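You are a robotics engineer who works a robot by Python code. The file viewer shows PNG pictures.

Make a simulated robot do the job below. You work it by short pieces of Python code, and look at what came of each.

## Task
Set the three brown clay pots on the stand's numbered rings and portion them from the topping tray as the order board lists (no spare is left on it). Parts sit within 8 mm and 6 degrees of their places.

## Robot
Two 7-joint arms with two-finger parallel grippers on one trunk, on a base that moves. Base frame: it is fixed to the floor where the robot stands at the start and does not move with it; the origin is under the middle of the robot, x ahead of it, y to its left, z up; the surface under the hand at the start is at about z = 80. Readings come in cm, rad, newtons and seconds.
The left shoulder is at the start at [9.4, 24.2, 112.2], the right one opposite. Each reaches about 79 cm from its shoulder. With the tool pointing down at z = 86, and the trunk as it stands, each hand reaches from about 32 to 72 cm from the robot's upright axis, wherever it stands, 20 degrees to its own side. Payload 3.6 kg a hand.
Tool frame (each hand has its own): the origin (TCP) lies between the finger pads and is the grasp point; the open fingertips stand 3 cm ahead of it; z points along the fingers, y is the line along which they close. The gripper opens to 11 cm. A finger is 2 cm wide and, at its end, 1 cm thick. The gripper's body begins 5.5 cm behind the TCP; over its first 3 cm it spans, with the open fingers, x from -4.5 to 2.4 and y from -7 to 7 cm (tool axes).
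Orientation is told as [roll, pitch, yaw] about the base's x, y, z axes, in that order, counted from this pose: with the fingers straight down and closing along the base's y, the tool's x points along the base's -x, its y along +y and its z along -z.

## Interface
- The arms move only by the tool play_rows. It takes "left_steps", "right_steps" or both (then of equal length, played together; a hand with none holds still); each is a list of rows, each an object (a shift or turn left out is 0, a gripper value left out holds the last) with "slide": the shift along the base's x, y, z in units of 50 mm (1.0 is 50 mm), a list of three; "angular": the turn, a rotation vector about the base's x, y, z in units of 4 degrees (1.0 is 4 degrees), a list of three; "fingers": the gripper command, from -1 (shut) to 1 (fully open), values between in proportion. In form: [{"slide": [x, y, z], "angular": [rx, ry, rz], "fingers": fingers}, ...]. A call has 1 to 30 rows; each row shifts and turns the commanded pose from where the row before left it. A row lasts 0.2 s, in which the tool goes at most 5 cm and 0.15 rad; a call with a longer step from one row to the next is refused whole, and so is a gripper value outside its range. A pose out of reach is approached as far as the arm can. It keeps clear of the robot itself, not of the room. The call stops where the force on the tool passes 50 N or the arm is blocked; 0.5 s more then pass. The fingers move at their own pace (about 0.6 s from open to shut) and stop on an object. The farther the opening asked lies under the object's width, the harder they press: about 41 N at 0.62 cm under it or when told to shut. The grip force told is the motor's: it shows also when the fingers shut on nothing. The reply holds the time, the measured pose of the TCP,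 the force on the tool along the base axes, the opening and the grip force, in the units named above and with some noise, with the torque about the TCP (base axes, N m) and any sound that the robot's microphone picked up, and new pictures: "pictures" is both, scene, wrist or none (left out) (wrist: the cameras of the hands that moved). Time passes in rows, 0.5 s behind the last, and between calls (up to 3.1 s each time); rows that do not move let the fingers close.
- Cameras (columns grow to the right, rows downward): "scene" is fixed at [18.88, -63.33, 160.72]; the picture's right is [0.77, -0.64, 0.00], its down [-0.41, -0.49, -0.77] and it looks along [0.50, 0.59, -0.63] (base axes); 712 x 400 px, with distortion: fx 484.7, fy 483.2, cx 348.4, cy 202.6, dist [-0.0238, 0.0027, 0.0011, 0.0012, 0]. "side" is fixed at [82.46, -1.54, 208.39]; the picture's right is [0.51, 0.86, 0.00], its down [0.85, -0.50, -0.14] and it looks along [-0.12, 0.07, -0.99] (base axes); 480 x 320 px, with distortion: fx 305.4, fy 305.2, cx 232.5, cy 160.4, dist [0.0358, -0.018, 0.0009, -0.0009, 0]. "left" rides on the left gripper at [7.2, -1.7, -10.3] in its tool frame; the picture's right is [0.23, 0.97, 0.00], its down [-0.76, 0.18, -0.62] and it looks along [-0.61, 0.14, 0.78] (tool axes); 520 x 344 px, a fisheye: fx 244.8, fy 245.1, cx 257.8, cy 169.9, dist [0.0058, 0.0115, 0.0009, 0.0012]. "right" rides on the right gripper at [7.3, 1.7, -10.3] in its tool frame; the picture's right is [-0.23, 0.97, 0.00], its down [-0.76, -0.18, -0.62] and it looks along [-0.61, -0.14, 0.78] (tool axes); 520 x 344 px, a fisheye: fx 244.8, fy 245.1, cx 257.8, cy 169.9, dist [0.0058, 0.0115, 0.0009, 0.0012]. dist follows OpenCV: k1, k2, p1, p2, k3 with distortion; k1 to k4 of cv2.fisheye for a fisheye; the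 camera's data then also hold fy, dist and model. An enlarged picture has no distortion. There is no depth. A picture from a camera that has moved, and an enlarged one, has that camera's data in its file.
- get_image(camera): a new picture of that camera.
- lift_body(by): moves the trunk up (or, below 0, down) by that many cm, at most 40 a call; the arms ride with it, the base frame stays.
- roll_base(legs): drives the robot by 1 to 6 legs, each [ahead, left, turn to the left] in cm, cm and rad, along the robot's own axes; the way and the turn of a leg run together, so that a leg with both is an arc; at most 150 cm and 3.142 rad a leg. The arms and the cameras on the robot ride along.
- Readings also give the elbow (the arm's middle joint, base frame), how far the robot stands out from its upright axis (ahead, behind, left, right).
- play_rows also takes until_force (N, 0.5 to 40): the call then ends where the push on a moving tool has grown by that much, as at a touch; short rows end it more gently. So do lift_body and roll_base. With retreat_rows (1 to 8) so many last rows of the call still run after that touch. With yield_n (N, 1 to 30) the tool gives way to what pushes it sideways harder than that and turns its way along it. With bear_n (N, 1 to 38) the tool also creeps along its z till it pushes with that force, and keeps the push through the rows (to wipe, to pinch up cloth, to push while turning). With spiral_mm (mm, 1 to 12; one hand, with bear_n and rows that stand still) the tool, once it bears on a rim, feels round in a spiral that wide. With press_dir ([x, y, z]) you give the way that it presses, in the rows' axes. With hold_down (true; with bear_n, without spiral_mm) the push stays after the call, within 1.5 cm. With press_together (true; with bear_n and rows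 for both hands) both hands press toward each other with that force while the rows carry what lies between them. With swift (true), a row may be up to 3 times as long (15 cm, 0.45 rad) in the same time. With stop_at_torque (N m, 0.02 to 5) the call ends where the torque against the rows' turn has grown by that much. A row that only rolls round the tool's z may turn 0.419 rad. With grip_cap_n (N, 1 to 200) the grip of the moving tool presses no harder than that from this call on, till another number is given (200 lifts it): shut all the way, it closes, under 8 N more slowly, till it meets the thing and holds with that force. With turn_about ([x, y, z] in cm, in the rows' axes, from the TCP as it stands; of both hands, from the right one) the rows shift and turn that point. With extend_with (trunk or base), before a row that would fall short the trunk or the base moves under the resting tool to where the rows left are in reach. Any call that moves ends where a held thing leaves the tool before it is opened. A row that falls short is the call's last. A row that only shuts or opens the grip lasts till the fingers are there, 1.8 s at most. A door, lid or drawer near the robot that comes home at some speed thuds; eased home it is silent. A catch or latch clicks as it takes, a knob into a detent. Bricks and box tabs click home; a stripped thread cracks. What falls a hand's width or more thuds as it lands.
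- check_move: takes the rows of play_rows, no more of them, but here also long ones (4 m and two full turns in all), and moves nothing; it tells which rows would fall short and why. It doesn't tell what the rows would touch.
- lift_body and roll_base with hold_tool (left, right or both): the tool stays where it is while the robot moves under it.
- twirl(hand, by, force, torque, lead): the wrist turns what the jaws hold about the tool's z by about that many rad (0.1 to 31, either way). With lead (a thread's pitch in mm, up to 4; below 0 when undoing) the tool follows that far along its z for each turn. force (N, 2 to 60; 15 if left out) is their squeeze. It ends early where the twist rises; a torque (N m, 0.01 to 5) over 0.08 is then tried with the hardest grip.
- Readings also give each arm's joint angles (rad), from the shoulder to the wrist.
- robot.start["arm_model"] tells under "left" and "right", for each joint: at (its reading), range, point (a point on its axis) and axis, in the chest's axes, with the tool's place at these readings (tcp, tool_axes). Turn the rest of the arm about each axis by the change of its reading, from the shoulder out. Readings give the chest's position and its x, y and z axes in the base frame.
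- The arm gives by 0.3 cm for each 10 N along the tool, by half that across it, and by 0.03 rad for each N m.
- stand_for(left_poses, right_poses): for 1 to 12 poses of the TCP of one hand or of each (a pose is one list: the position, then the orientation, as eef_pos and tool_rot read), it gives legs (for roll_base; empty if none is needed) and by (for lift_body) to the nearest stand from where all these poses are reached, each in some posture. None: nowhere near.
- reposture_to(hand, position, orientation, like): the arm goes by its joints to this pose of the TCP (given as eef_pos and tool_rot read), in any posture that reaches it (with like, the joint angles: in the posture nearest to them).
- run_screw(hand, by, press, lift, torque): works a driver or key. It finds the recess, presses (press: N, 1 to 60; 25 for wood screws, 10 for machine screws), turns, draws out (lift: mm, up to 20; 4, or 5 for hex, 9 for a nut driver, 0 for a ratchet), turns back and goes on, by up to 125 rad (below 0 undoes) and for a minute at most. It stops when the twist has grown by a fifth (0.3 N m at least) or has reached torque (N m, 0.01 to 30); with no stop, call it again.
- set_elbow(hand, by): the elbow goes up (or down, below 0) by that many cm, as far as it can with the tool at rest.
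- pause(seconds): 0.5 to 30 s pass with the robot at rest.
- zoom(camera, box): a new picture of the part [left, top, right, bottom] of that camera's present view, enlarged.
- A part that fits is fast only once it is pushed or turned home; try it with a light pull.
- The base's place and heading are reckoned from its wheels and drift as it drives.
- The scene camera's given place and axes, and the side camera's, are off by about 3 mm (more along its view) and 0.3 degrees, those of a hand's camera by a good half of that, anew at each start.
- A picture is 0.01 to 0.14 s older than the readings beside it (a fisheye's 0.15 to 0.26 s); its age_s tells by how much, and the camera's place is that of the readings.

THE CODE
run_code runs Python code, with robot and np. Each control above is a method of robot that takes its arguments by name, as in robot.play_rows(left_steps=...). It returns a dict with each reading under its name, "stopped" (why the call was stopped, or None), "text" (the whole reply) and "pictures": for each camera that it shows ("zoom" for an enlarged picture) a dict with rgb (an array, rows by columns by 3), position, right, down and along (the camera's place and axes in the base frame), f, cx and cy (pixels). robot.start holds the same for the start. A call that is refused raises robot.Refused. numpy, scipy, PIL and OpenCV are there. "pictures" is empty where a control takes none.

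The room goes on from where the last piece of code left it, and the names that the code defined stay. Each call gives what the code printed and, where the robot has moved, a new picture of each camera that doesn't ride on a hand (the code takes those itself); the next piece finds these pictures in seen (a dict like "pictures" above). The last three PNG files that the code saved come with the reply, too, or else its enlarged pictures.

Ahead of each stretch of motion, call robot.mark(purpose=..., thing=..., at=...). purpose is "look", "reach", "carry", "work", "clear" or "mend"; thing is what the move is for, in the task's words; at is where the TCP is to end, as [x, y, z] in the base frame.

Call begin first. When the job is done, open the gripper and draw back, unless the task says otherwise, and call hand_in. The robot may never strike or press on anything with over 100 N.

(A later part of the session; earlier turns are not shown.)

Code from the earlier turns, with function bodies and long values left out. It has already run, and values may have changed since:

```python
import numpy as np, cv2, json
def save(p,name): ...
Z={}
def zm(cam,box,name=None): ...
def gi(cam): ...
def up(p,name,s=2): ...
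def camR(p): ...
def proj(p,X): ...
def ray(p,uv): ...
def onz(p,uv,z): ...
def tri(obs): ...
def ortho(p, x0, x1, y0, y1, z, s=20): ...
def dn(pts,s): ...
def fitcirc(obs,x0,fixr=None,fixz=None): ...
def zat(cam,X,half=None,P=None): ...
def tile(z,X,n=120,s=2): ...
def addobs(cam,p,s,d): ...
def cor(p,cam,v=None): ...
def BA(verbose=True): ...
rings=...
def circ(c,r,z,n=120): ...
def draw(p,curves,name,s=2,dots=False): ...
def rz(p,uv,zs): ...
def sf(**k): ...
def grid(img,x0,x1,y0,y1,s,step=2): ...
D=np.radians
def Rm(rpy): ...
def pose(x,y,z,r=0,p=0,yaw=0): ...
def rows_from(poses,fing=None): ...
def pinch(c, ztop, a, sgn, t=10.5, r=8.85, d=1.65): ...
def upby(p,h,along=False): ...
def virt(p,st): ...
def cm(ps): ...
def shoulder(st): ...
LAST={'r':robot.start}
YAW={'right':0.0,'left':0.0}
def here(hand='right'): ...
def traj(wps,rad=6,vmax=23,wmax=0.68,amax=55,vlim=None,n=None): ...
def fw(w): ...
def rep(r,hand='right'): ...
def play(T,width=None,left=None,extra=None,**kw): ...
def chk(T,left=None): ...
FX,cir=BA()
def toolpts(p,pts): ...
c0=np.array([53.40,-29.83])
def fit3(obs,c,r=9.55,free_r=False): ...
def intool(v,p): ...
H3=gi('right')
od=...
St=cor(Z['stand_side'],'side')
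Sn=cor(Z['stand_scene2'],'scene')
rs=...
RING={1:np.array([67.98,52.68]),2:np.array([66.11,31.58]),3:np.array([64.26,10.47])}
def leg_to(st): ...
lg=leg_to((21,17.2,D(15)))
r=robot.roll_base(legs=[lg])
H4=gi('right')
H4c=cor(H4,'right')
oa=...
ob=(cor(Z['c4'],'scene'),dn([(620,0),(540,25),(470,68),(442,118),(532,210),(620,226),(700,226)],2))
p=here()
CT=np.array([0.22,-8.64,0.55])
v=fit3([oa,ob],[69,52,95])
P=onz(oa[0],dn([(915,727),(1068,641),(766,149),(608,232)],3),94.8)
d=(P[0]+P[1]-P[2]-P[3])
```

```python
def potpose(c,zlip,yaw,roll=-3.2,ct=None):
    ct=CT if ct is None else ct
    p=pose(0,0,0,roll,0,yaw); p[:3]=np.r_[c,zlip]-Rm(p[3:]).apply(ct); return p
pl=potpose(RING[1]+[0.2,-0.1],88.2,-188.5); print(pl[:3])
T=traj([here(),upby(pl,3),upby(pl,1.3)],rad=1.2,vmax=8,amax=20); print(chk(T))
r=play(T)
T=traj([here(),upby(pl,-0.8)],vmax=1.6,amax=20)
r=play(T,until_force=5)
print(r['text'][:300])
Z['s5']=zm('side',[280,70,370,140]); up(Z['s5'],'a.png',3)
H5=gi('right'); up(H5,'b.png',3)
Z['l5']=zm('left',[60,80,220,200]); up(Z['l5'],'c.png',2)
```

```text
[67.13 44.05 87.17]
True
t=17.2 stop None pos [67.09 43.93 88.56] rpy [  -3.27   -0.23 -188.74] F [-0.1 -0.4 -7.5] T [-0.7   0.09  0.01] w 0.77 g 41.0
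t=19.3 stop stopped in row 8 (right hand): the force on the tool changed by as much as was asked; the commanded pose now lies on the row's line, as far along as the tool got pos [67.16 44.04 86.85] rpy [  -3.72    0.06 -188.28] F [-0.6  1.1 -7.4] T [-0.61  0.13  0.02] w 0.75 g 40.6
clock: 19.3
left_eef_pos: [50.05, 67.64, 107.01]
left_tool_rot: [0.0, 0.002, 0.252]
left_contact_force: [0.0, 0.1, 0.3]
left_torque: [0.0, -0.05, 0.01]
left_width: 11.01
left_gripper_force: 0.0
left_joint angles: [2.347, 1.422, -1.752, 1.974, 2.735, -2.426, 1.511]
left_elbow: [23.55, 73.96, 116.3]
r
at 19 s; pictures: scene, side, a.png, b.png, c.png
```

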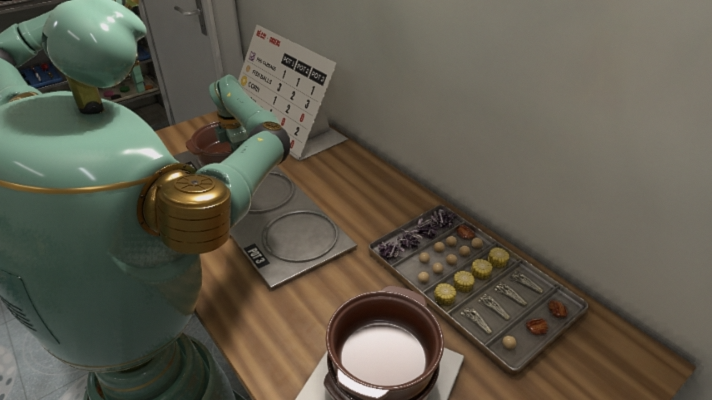

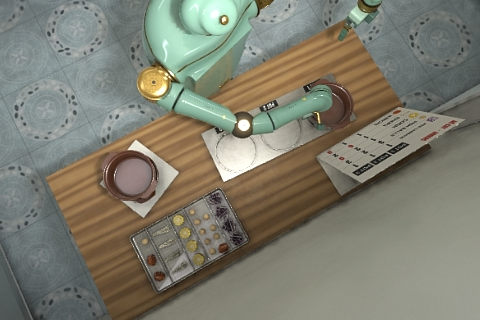

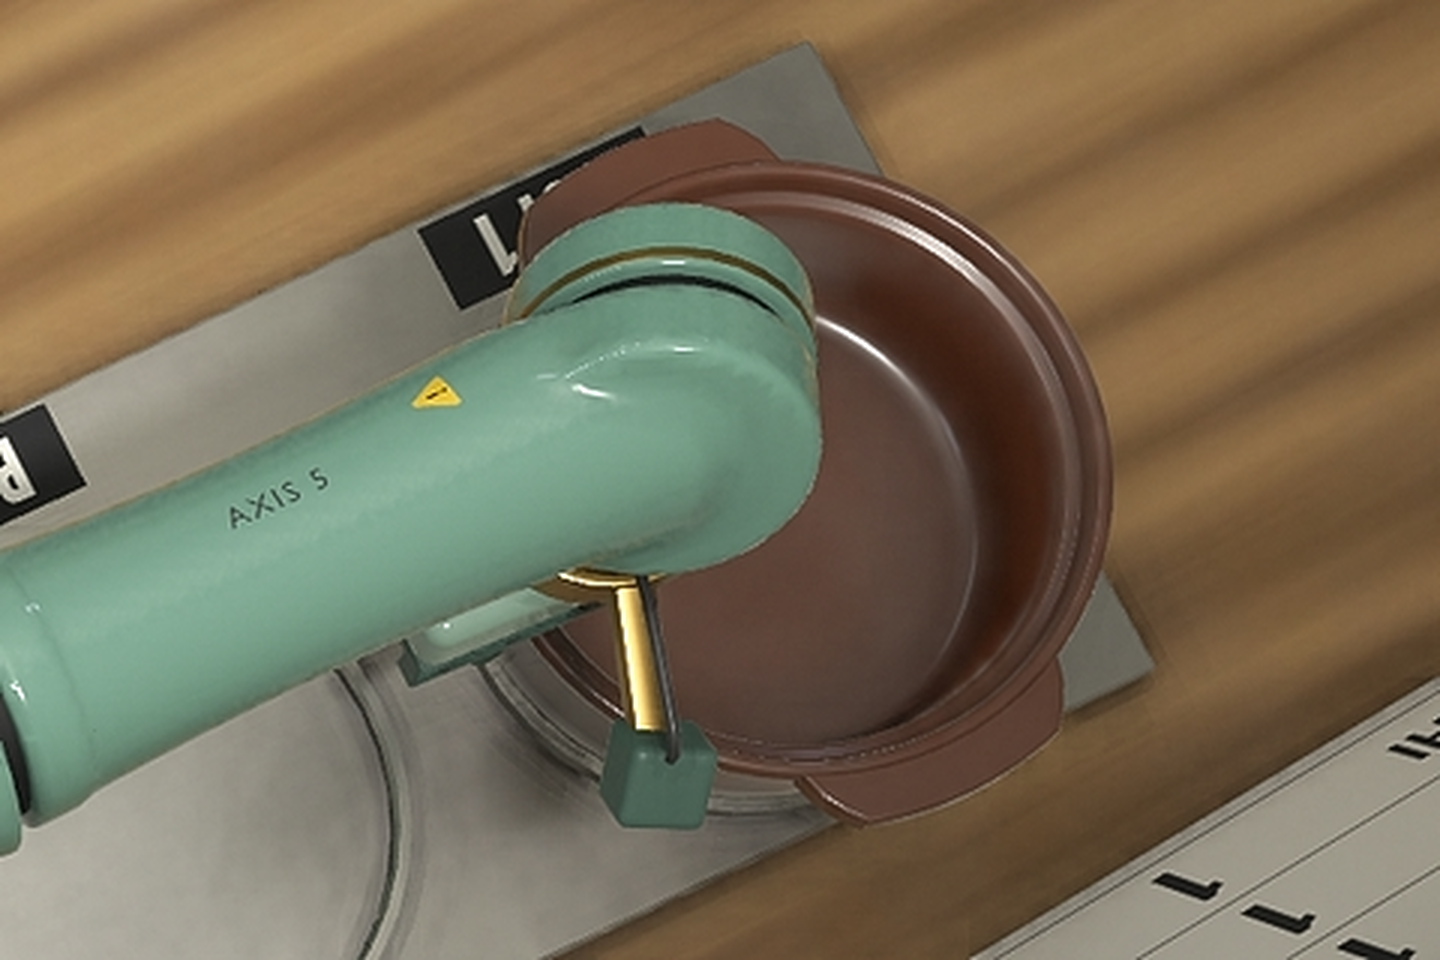

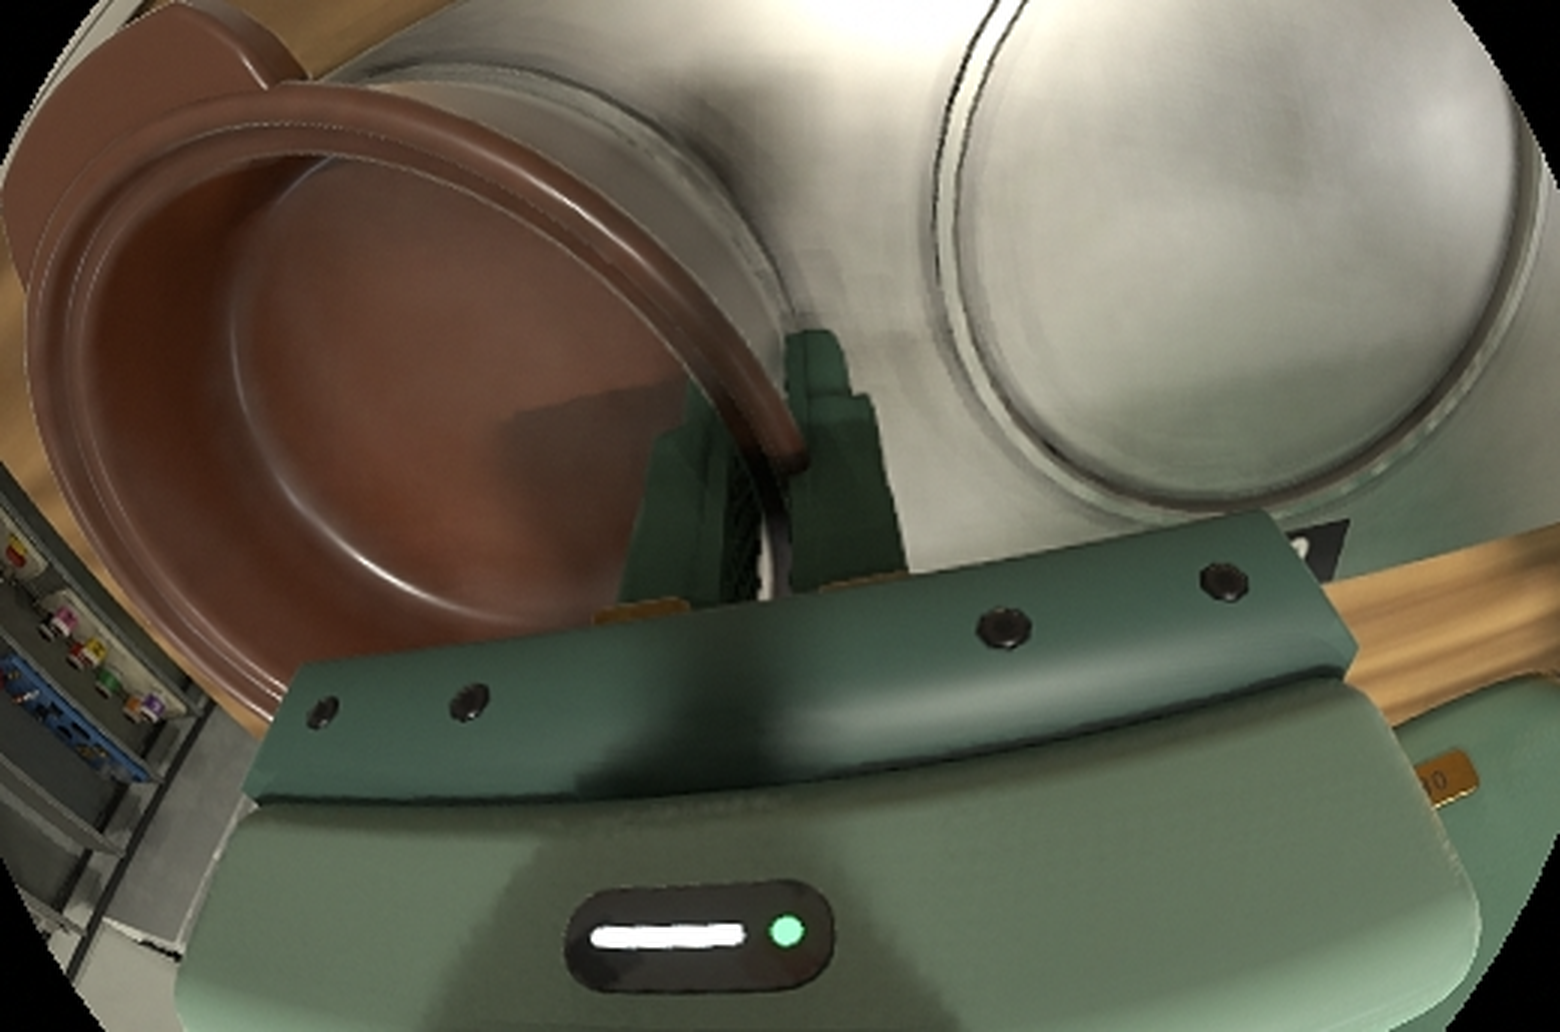

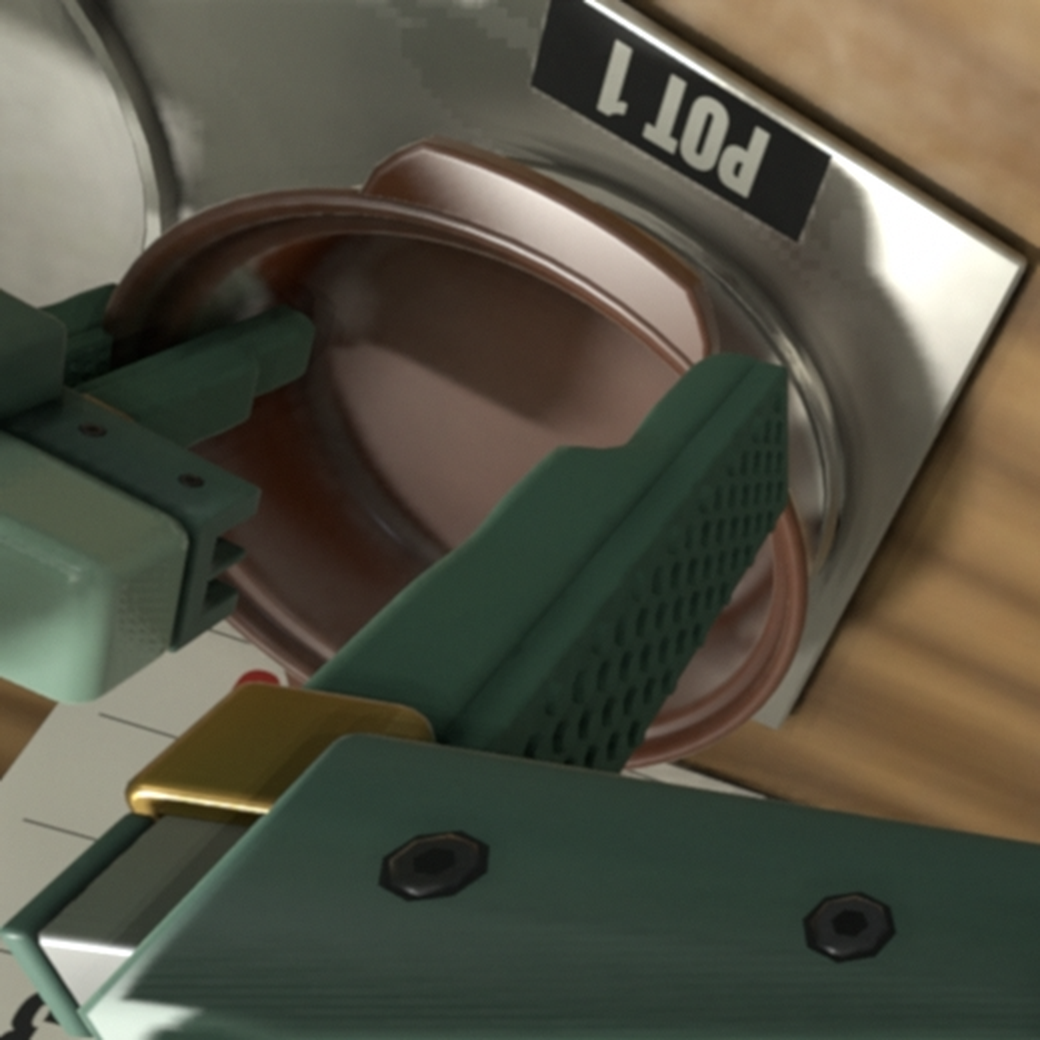

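```python
oa=(cor(Z['s5'],'side'),dn([(780,159),(883,176),(990,234),(1070,330),(1112,470),(1100,572),(1056,654),(797,778),(716,772),(590,702),(533,640)],3))
ol=(cor(Z['l5'],'left'),dn([(108,305),(160,238),(250,194),(360,191),(790,500),(807,600),(780,680),(690,756),(225,590),(300,675)],2))
v=fit3([oa,ol],[68,52.7,88]); print(fitcirc([oa],[69,52,88,9.55],fixz=88.05)[0],RING[1])
P=onz(oa[0],dn([(862,826),(1058,730),(719,119),(527,208)],3),88); d=(P[0]+P[1]-P[2]-P[3]); print('handle',np.degrees(np.arctan2(d[1],d[0])),P.mean(0))
print(onz(cor(Z['l5'],'left'),dn([(831,156),(798,241),(530,86)],2),81.02)-np.array([FX['l1b'],FX['l1c'],FX['l1d']]))
print(LAST['r']['text'][300:])
```

```text
centre [67.92 52.4  88.49] tilt 0.7 toward 52 r 9.55 rms 0.149
[ 67.84  52.61 211.69   9.53] [67.98 52.68]
handle -4.740090344651132 [67.85 52.59 88.  ]
[[ 0.33 -0.26 -0.02]
 [ 0.32 -0.32 -0.03]
 [ 0.37 -0.4  -0.04]]
ight_eef_pos: [67.16, 44.04, 86.85]
right_tool_rot: [-0.065, 0.001, 2.997]
right_contact_force: [-0.6, 1.1, -7.4]
right_torque: [-0.61, 0.13, 0.02]
right_width: 0.75
right_gripper_force: 40.6
right_joint angles: [1.538, -0.298, -1.459, 0.93, -2.442, 1.829, 1.035]
right_elbow: [61.19, 14.32, 106.4]
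right joints allow a turn about the tool's z of: [2.094, -4.189]
trunk travel left (down, up): [-24.5, 51.8]
robot x, y, heading: [21.35, 16.75, 0.248]
stands out: [59.2, 30.5, 61.2, 30.8]
chest position: [28.71, 18.82, 113.18]
chest axes: [[0.9489, 0.2427, -0.2018], [-0.2479, 0.9688, -0.0005], [0.1954, 0.0505, 0.9794]]
stopped in row 8 (right hand): the force on the tool changed by as much as was asked; the commanded pose now lies on the row's line, as far along as the tool got
at 19 s; pictures: none, as the robot has not moved
```

```python
DRIFT=np.array([0.15,-0.1])
cm2=np.array([53.39,-29.87])
g2=pinch(cm2+DRIFT,94.1,-64.7,1,t=3.5,r=8.62,d=1.3); pre2=upby(g2,6,True)
s=here(); w1=upby(s,9,True)
T=traj([s,w1,pose(69,-6,99.5,-3.5,0,-168),pre2],rad=[(3.5,8),20])
print(len(T),chk(T))
robot.mark(purpose='clear',thing='pot on ring POT 1',at=[float(v) for v in w1[:3]])
r=robot.play_rows(right_steps=[{'fingers':fw(3.8)}]); rep(r)
robot.mark(purpose='reach',thing='second brown clay pot',at=[float(v) for v in g2[:3]])
r=play(T)
Z['h6']=zm('right',[100,0,380,200]); up(Z['h6'],'a.png',2)
Z['s6']=zm('side',[280,70,370,140]); up(Z['s6'],'b.png',3)
```

```text
23 True
t=20.0 stop None pos [67.26 44.19 86.76] rpy [  -2.98    0.29 -188.34] F [ 0.1  0.2 -0.1] T [-0.02  0.   -0.01] w 3.77 g 0.1
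t=25.3 stop None pos [ 57.35 -38.13  98.84] rpy [  -2.81    0.4  -154.87] F [-0.5 -0.6  0.5] T [ 0.01  0.03 -0.03] w 3.77 g 0.1
at 25 s; pictures: scene, side, a.png, b.png
```

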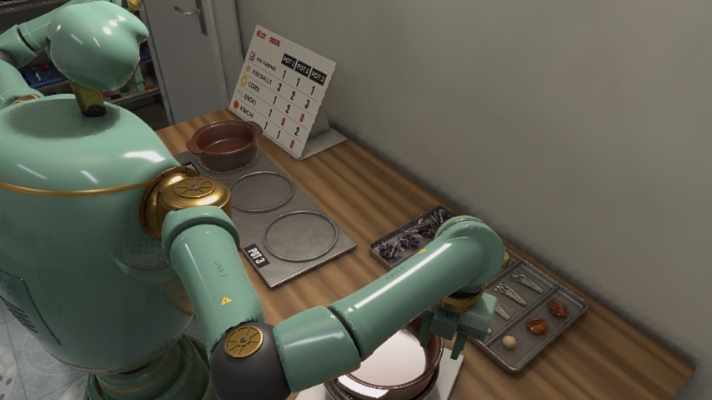

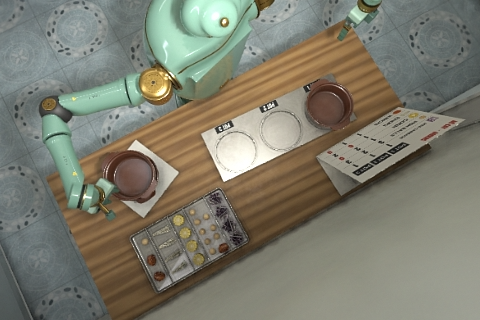

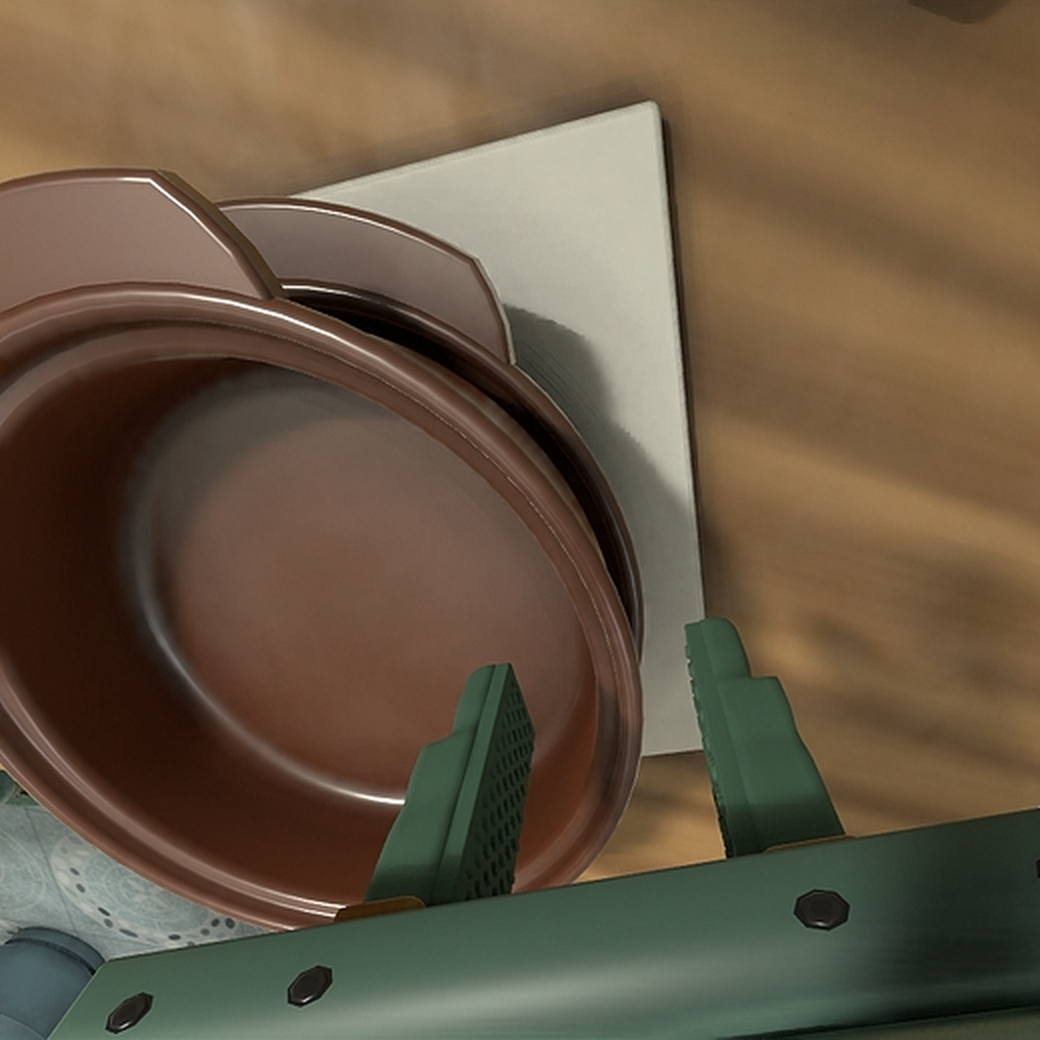

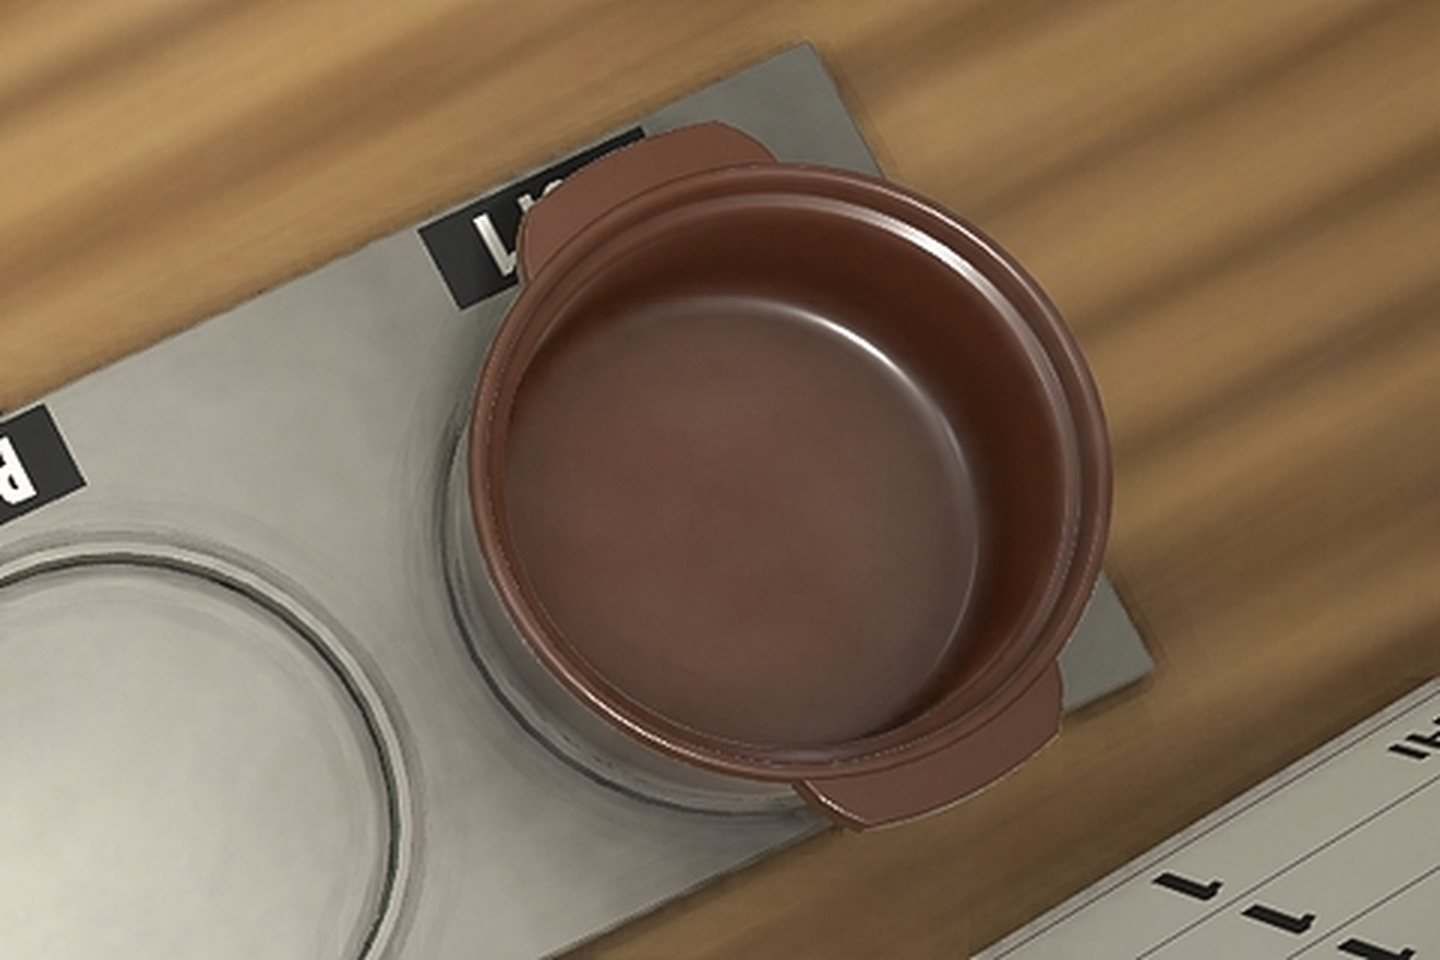

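```python
h6=cor(Z['h6'],'right')
print('mat',onz(h6,dn((656,101),2),80.85)[0]-FX['m3'])
o=(h6,dn([(0,314),(120,282),(284,298),(400,352),(520,452),(600,565),(640,665),(635,780),(580,878),(0,770),(120,862),(270,928)],2))
v,e=fitcirc([o],[53.4,-29.9,94.1,9.55],fixr=9.56); print(v,e)
v2,e=fitcirc([o],[53.4,-29.9,94.1,9.55],fixz=94.15); print(v2,e)
oa=(cor(Z['s6'],'side'),dn([(776,162),(883,178),(990,236),(1070,333),(1112,470),(1100,572),(1054,657),(797,779),(716,770),(590,700),(510,600),(468,460),(521,292)],3))
print('pot1',fitcirc([oa],[69,52,88,9.55],fixz=88.05)[0])
g2=pinch(v2[:2],94.1,-64.7,1,t=3.5,r=8.62,d=1.3); print(g2[:3])
if np.linalg.norm(v2[:2]-cm2)<1.0:
    T=traj([here(),g2],vmax=10)
    r=play(T,extra=[{'fingers':-1.0},{}])
    H6=gi('right'); up(H6,'a.png',3)
```

```text
mat [-0.32 -0.32 -0.01]
[ 53.12 -30.01  94.29   9.55] [-0.09 -0.08  0.05  0.06  0.   -0.03  0.06 -0.03  0.02  0.17 -0.05 -0.08]
[ 53.02 -29.94  94.1    9.65] [-0.09 -0.08  0.05  0.06  0.   -0.03  0.06 -0.03  0.02  0.17 -0.05 -0.08]
pot1 [67.87 52.6  88.    9.49]
[ 56.7  -37.73  92.8 ]
t=27.1 stop None pos [ 56.87 -37.62  92.72] rpy [  -4.3    -0.11 -154.13] F [ 1.4 -2.9  0.4] T [0.23 0.13 0.07] w 0.79 g 41.3
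at 27 s; pictures: scene, side, a.png
```

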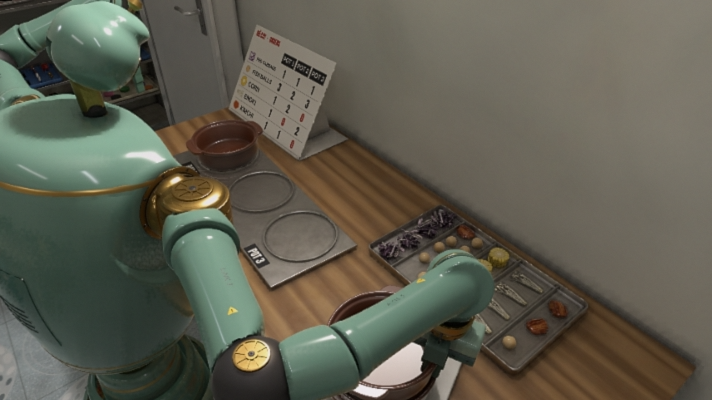

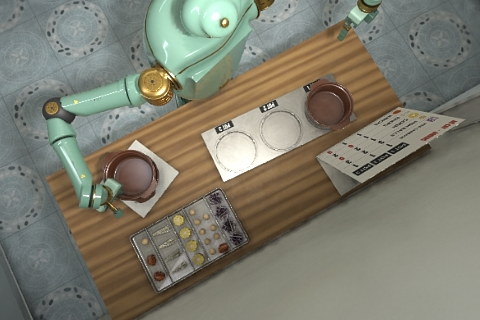

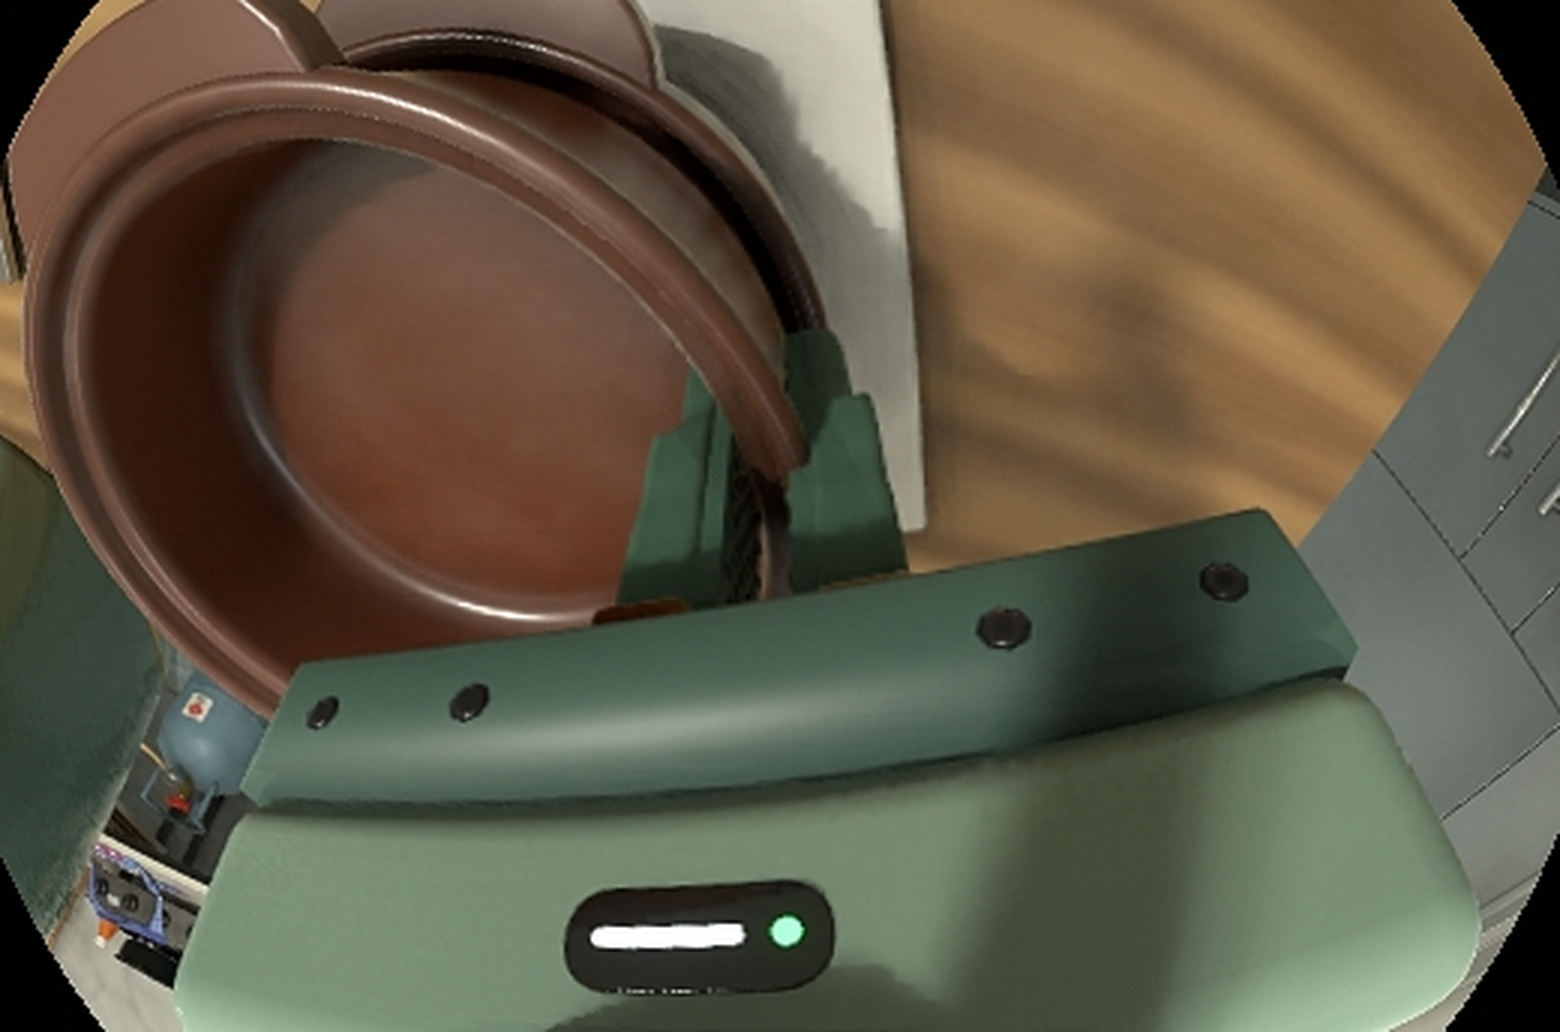

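```python
def drift(xy): return np.array([0.2+(xy[1]-52)*0.006,-0.15-(xy[0]-62)*0.006])
CT=np.array([0.25,-8.64,0.6])
pl=potpose(RING[2]+drift(RING[2]),88.05,-186.0)
s=here(); w1=upby(s,6); w1[3]=D(-3.3)
T=traj([s,w1,pose(66.5,-8,97.5,-3.3,0,-172),upby(pl,6),upby(pl,2.2)],rad=[(2.5,6),14,(7,3)],vmax=20,wmax=.55,amax=30,vlim=lambda p: 8 if ((p[2]<95.5 and p[1]<-30) or p[2]<91.5) else 20)
print(len(T),chk(T))
robot.mark(purpose='carry',thing='second brown clay pot to ring POT 2',at=[float(v) for v in pl[:3]])
r=play(T)
Z['s7']=zm('side',[235,90,325,160]); up(Z['s7'],'a.png',3)
Z['c7']=zm('scene',[205,130,315,215]); up(Z['c7'],'b.png',2)
H7=gi('right'); up(H7,'c.png',3)
```

```text
23 True
t=32.8 stop None pos [65.44 22.87 89.15] rpy [  -2.58   -0.23 -186.51] F [-0.6  0.1 -8.5] T [-0.69  0.06  0.02] w 0.79 g 41.5
at 33 s; pictures: scene, side, a.png, b.png, c.png
```

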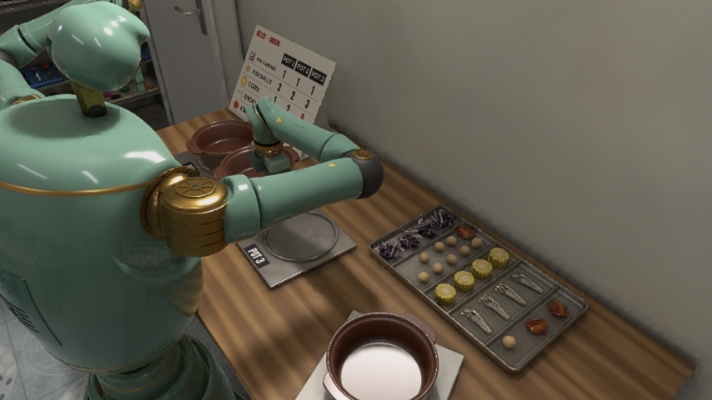

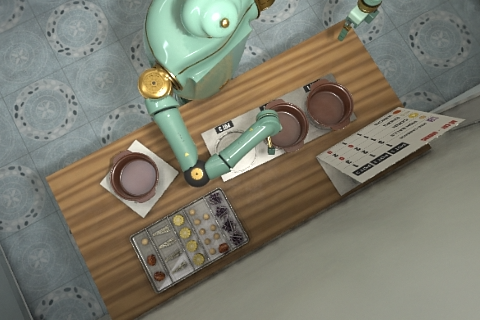

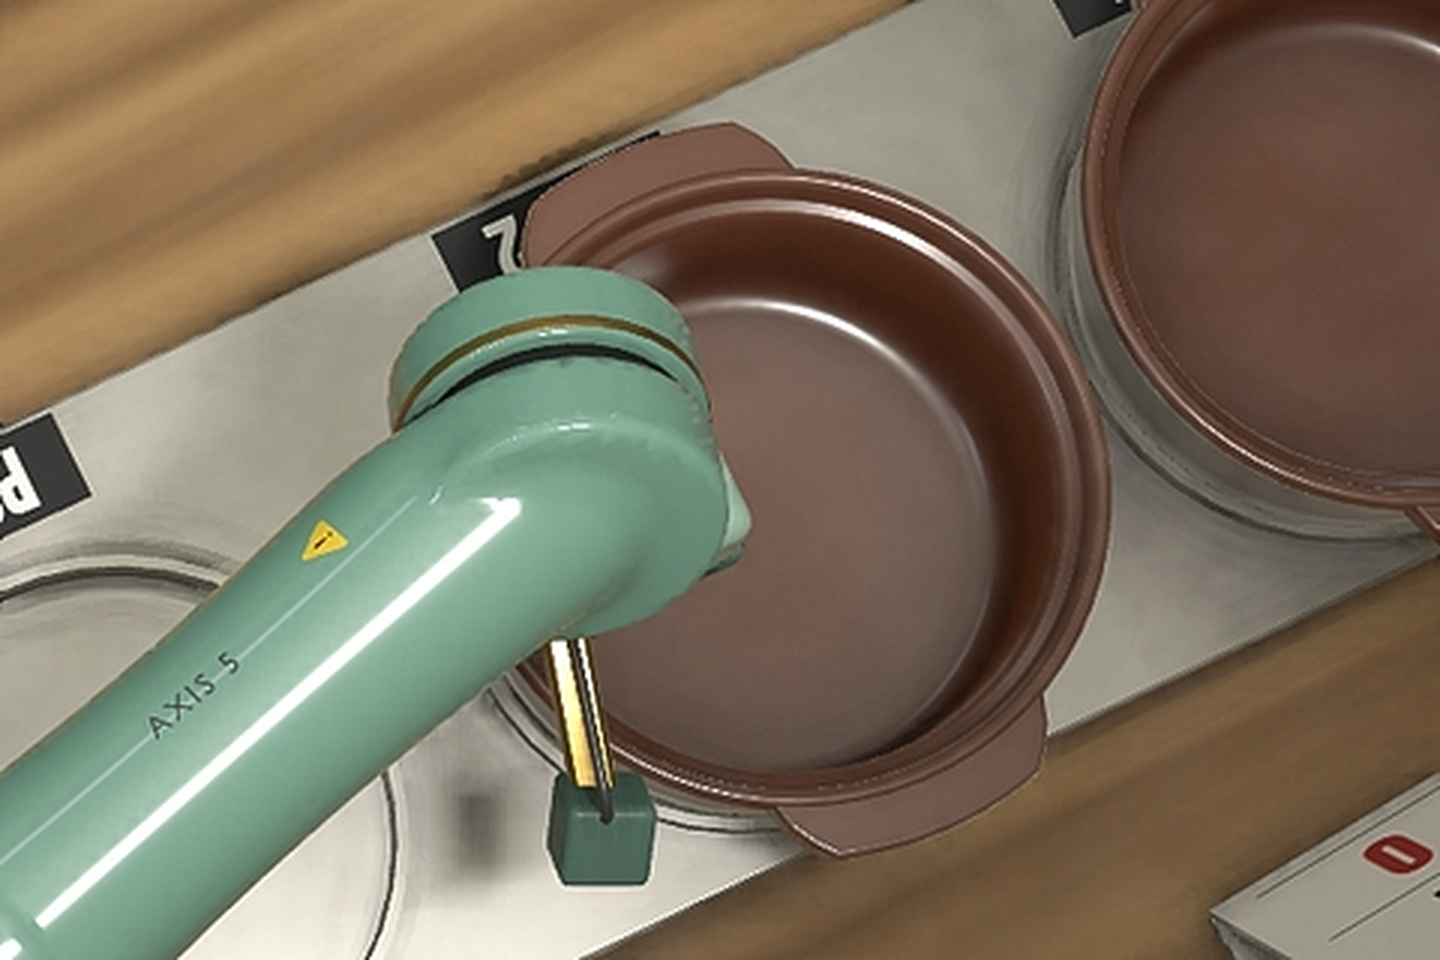

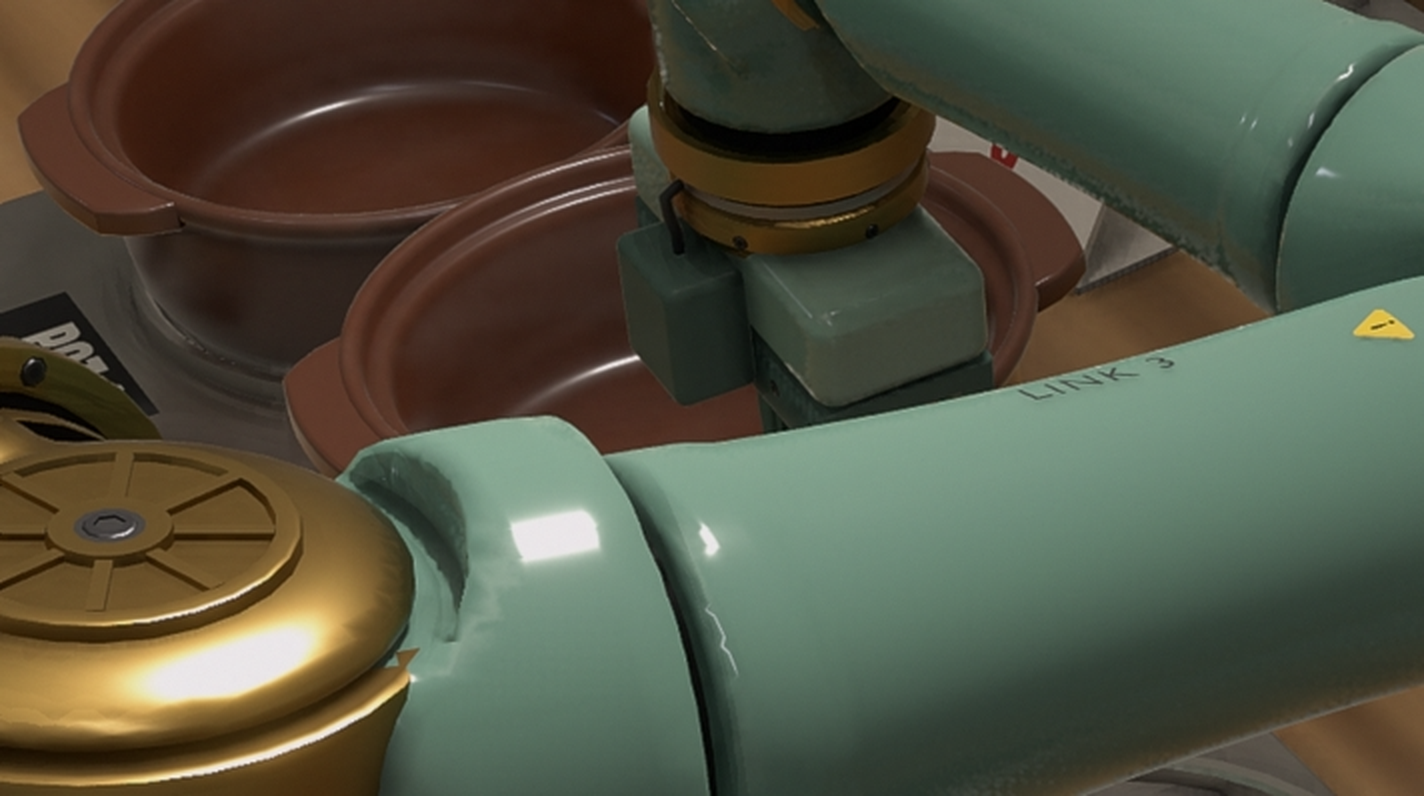

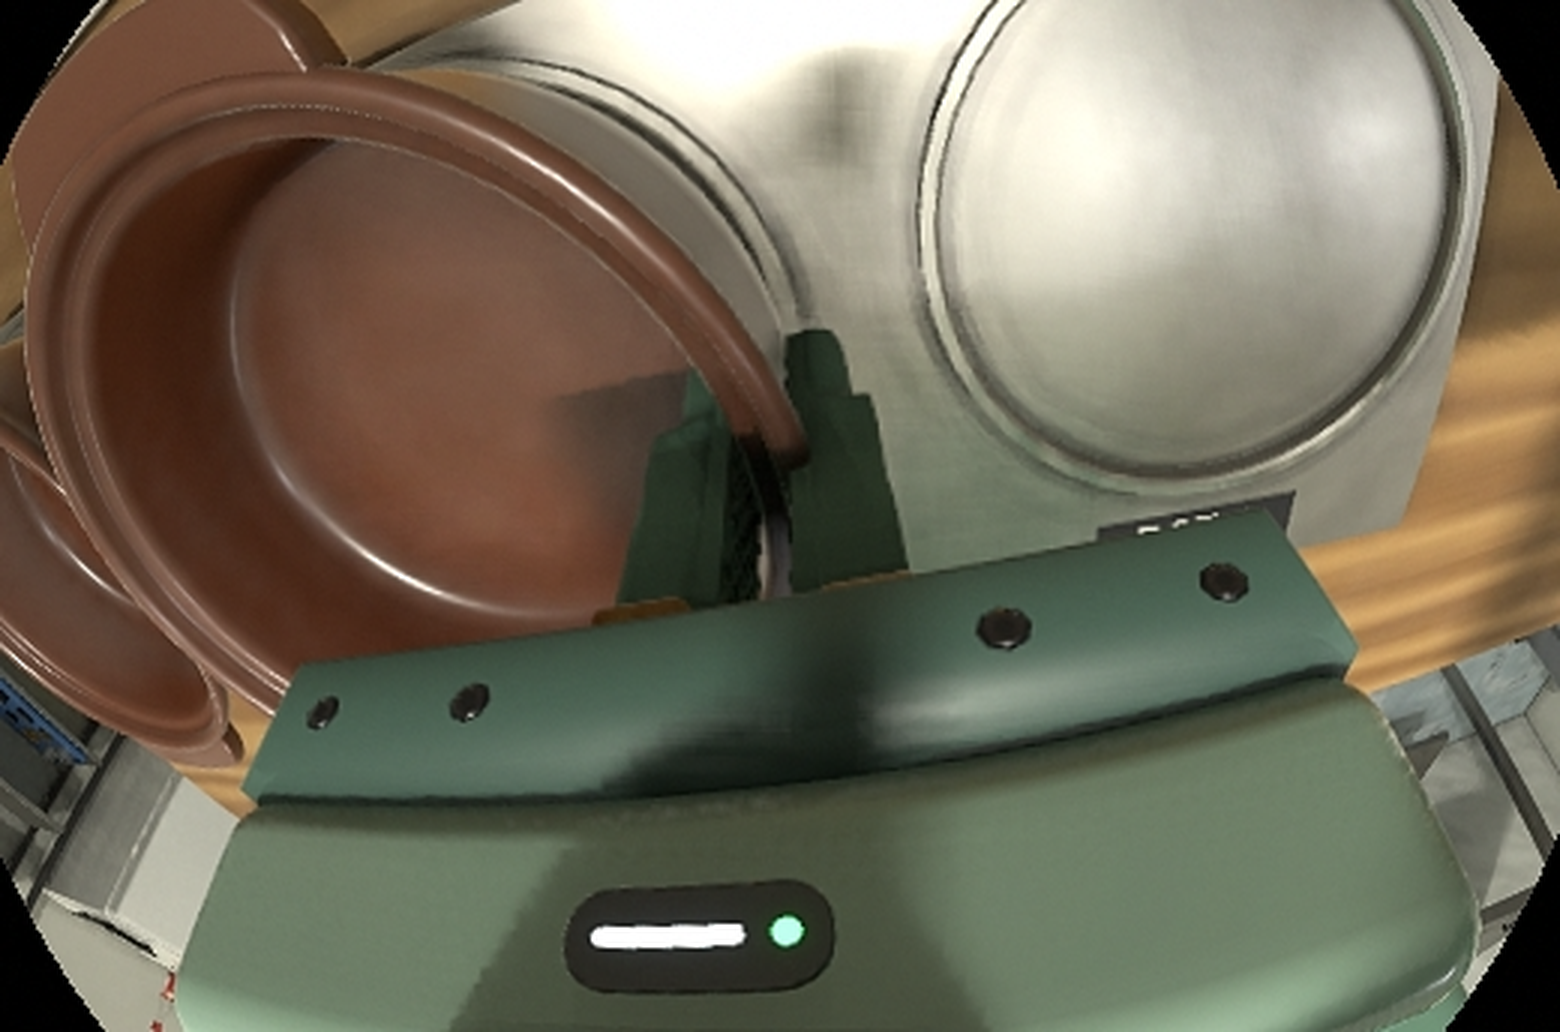

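```python
oa=(cor(Z['s7'],'side'),dn([(797,169),(900,194),(1000,262),(1075,362),(1110,490),(1092,610),(1042,694),(775,808),(690,795),(614,760),(522,665),(545,252)],3))
ob=(cor(Z['c7'],'scene'),dn([(620,146),(500,185),(400,245),(341,336),(1038,305),(1025,360),(985,198)],2))
v=fit3([oa,ob],[66,31.5,90]); p=here(); zl=(p[:3]+Rm(p[3:]).apply(CT)); print('pred',zl)
w=fitcirc([oa],[66,31.5,90,9.55],fixz=zl[2])[0]; print(w,RING[2])
P=onz(oa[0],dn([(838,856),(1040,767),(733,123),(530,208)],3),90); d=(P[0]+P[1]-P[2]-P[3]); hd=np.degrees(np.arctan2(d[1],d[0])); print('handle',hd,P.mean(0))
```

```text
centre [66.28 31.37 90.24] tilt 1.0 toward 94 r 9.55 rms 0.096
pred [66.17 31.45 90.14]
[66.3  31.42 90.    9.47] [66.11 31.58]
handle -6.827420344666827 [66.3  31.52 90.  ]
at 33 s; pictures: none, as the robot has not moved
```

```python
pl=potpose(zl[:2]+[-0.2,0.13],88.0,np.degrees(p[5])+1.7,roll=-3.3)
T=traj([here(),upby(pl,0.9),upby(pl,-0.8)],rad=0.4,vmax=1.9,amax=20)
r=play(T,until_force=5)
Z['s8']=zm('side',[235,90,325,160]); up(Z['s8'],'a.png',3)
Z['s8b']=zm('side',[90,140,175,205]); up(Z['s8b'],'b.png',3)
```

```text
t=35.1 stop stopped in row 9 (right hand): the force on the tool changed by as much as was asked; the commanded pose now lies on the row's line, as far along as the tool got pos [65.63 22.79 86.8 ] rpy [  -3.84    0.23 -185.02] F [ 0.1 -0.2 -7.5] T [-0.53  0.09  0.02] w 0.79 g 41.2
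at 35 s; pictures: scene, side, a.png, b.png
```

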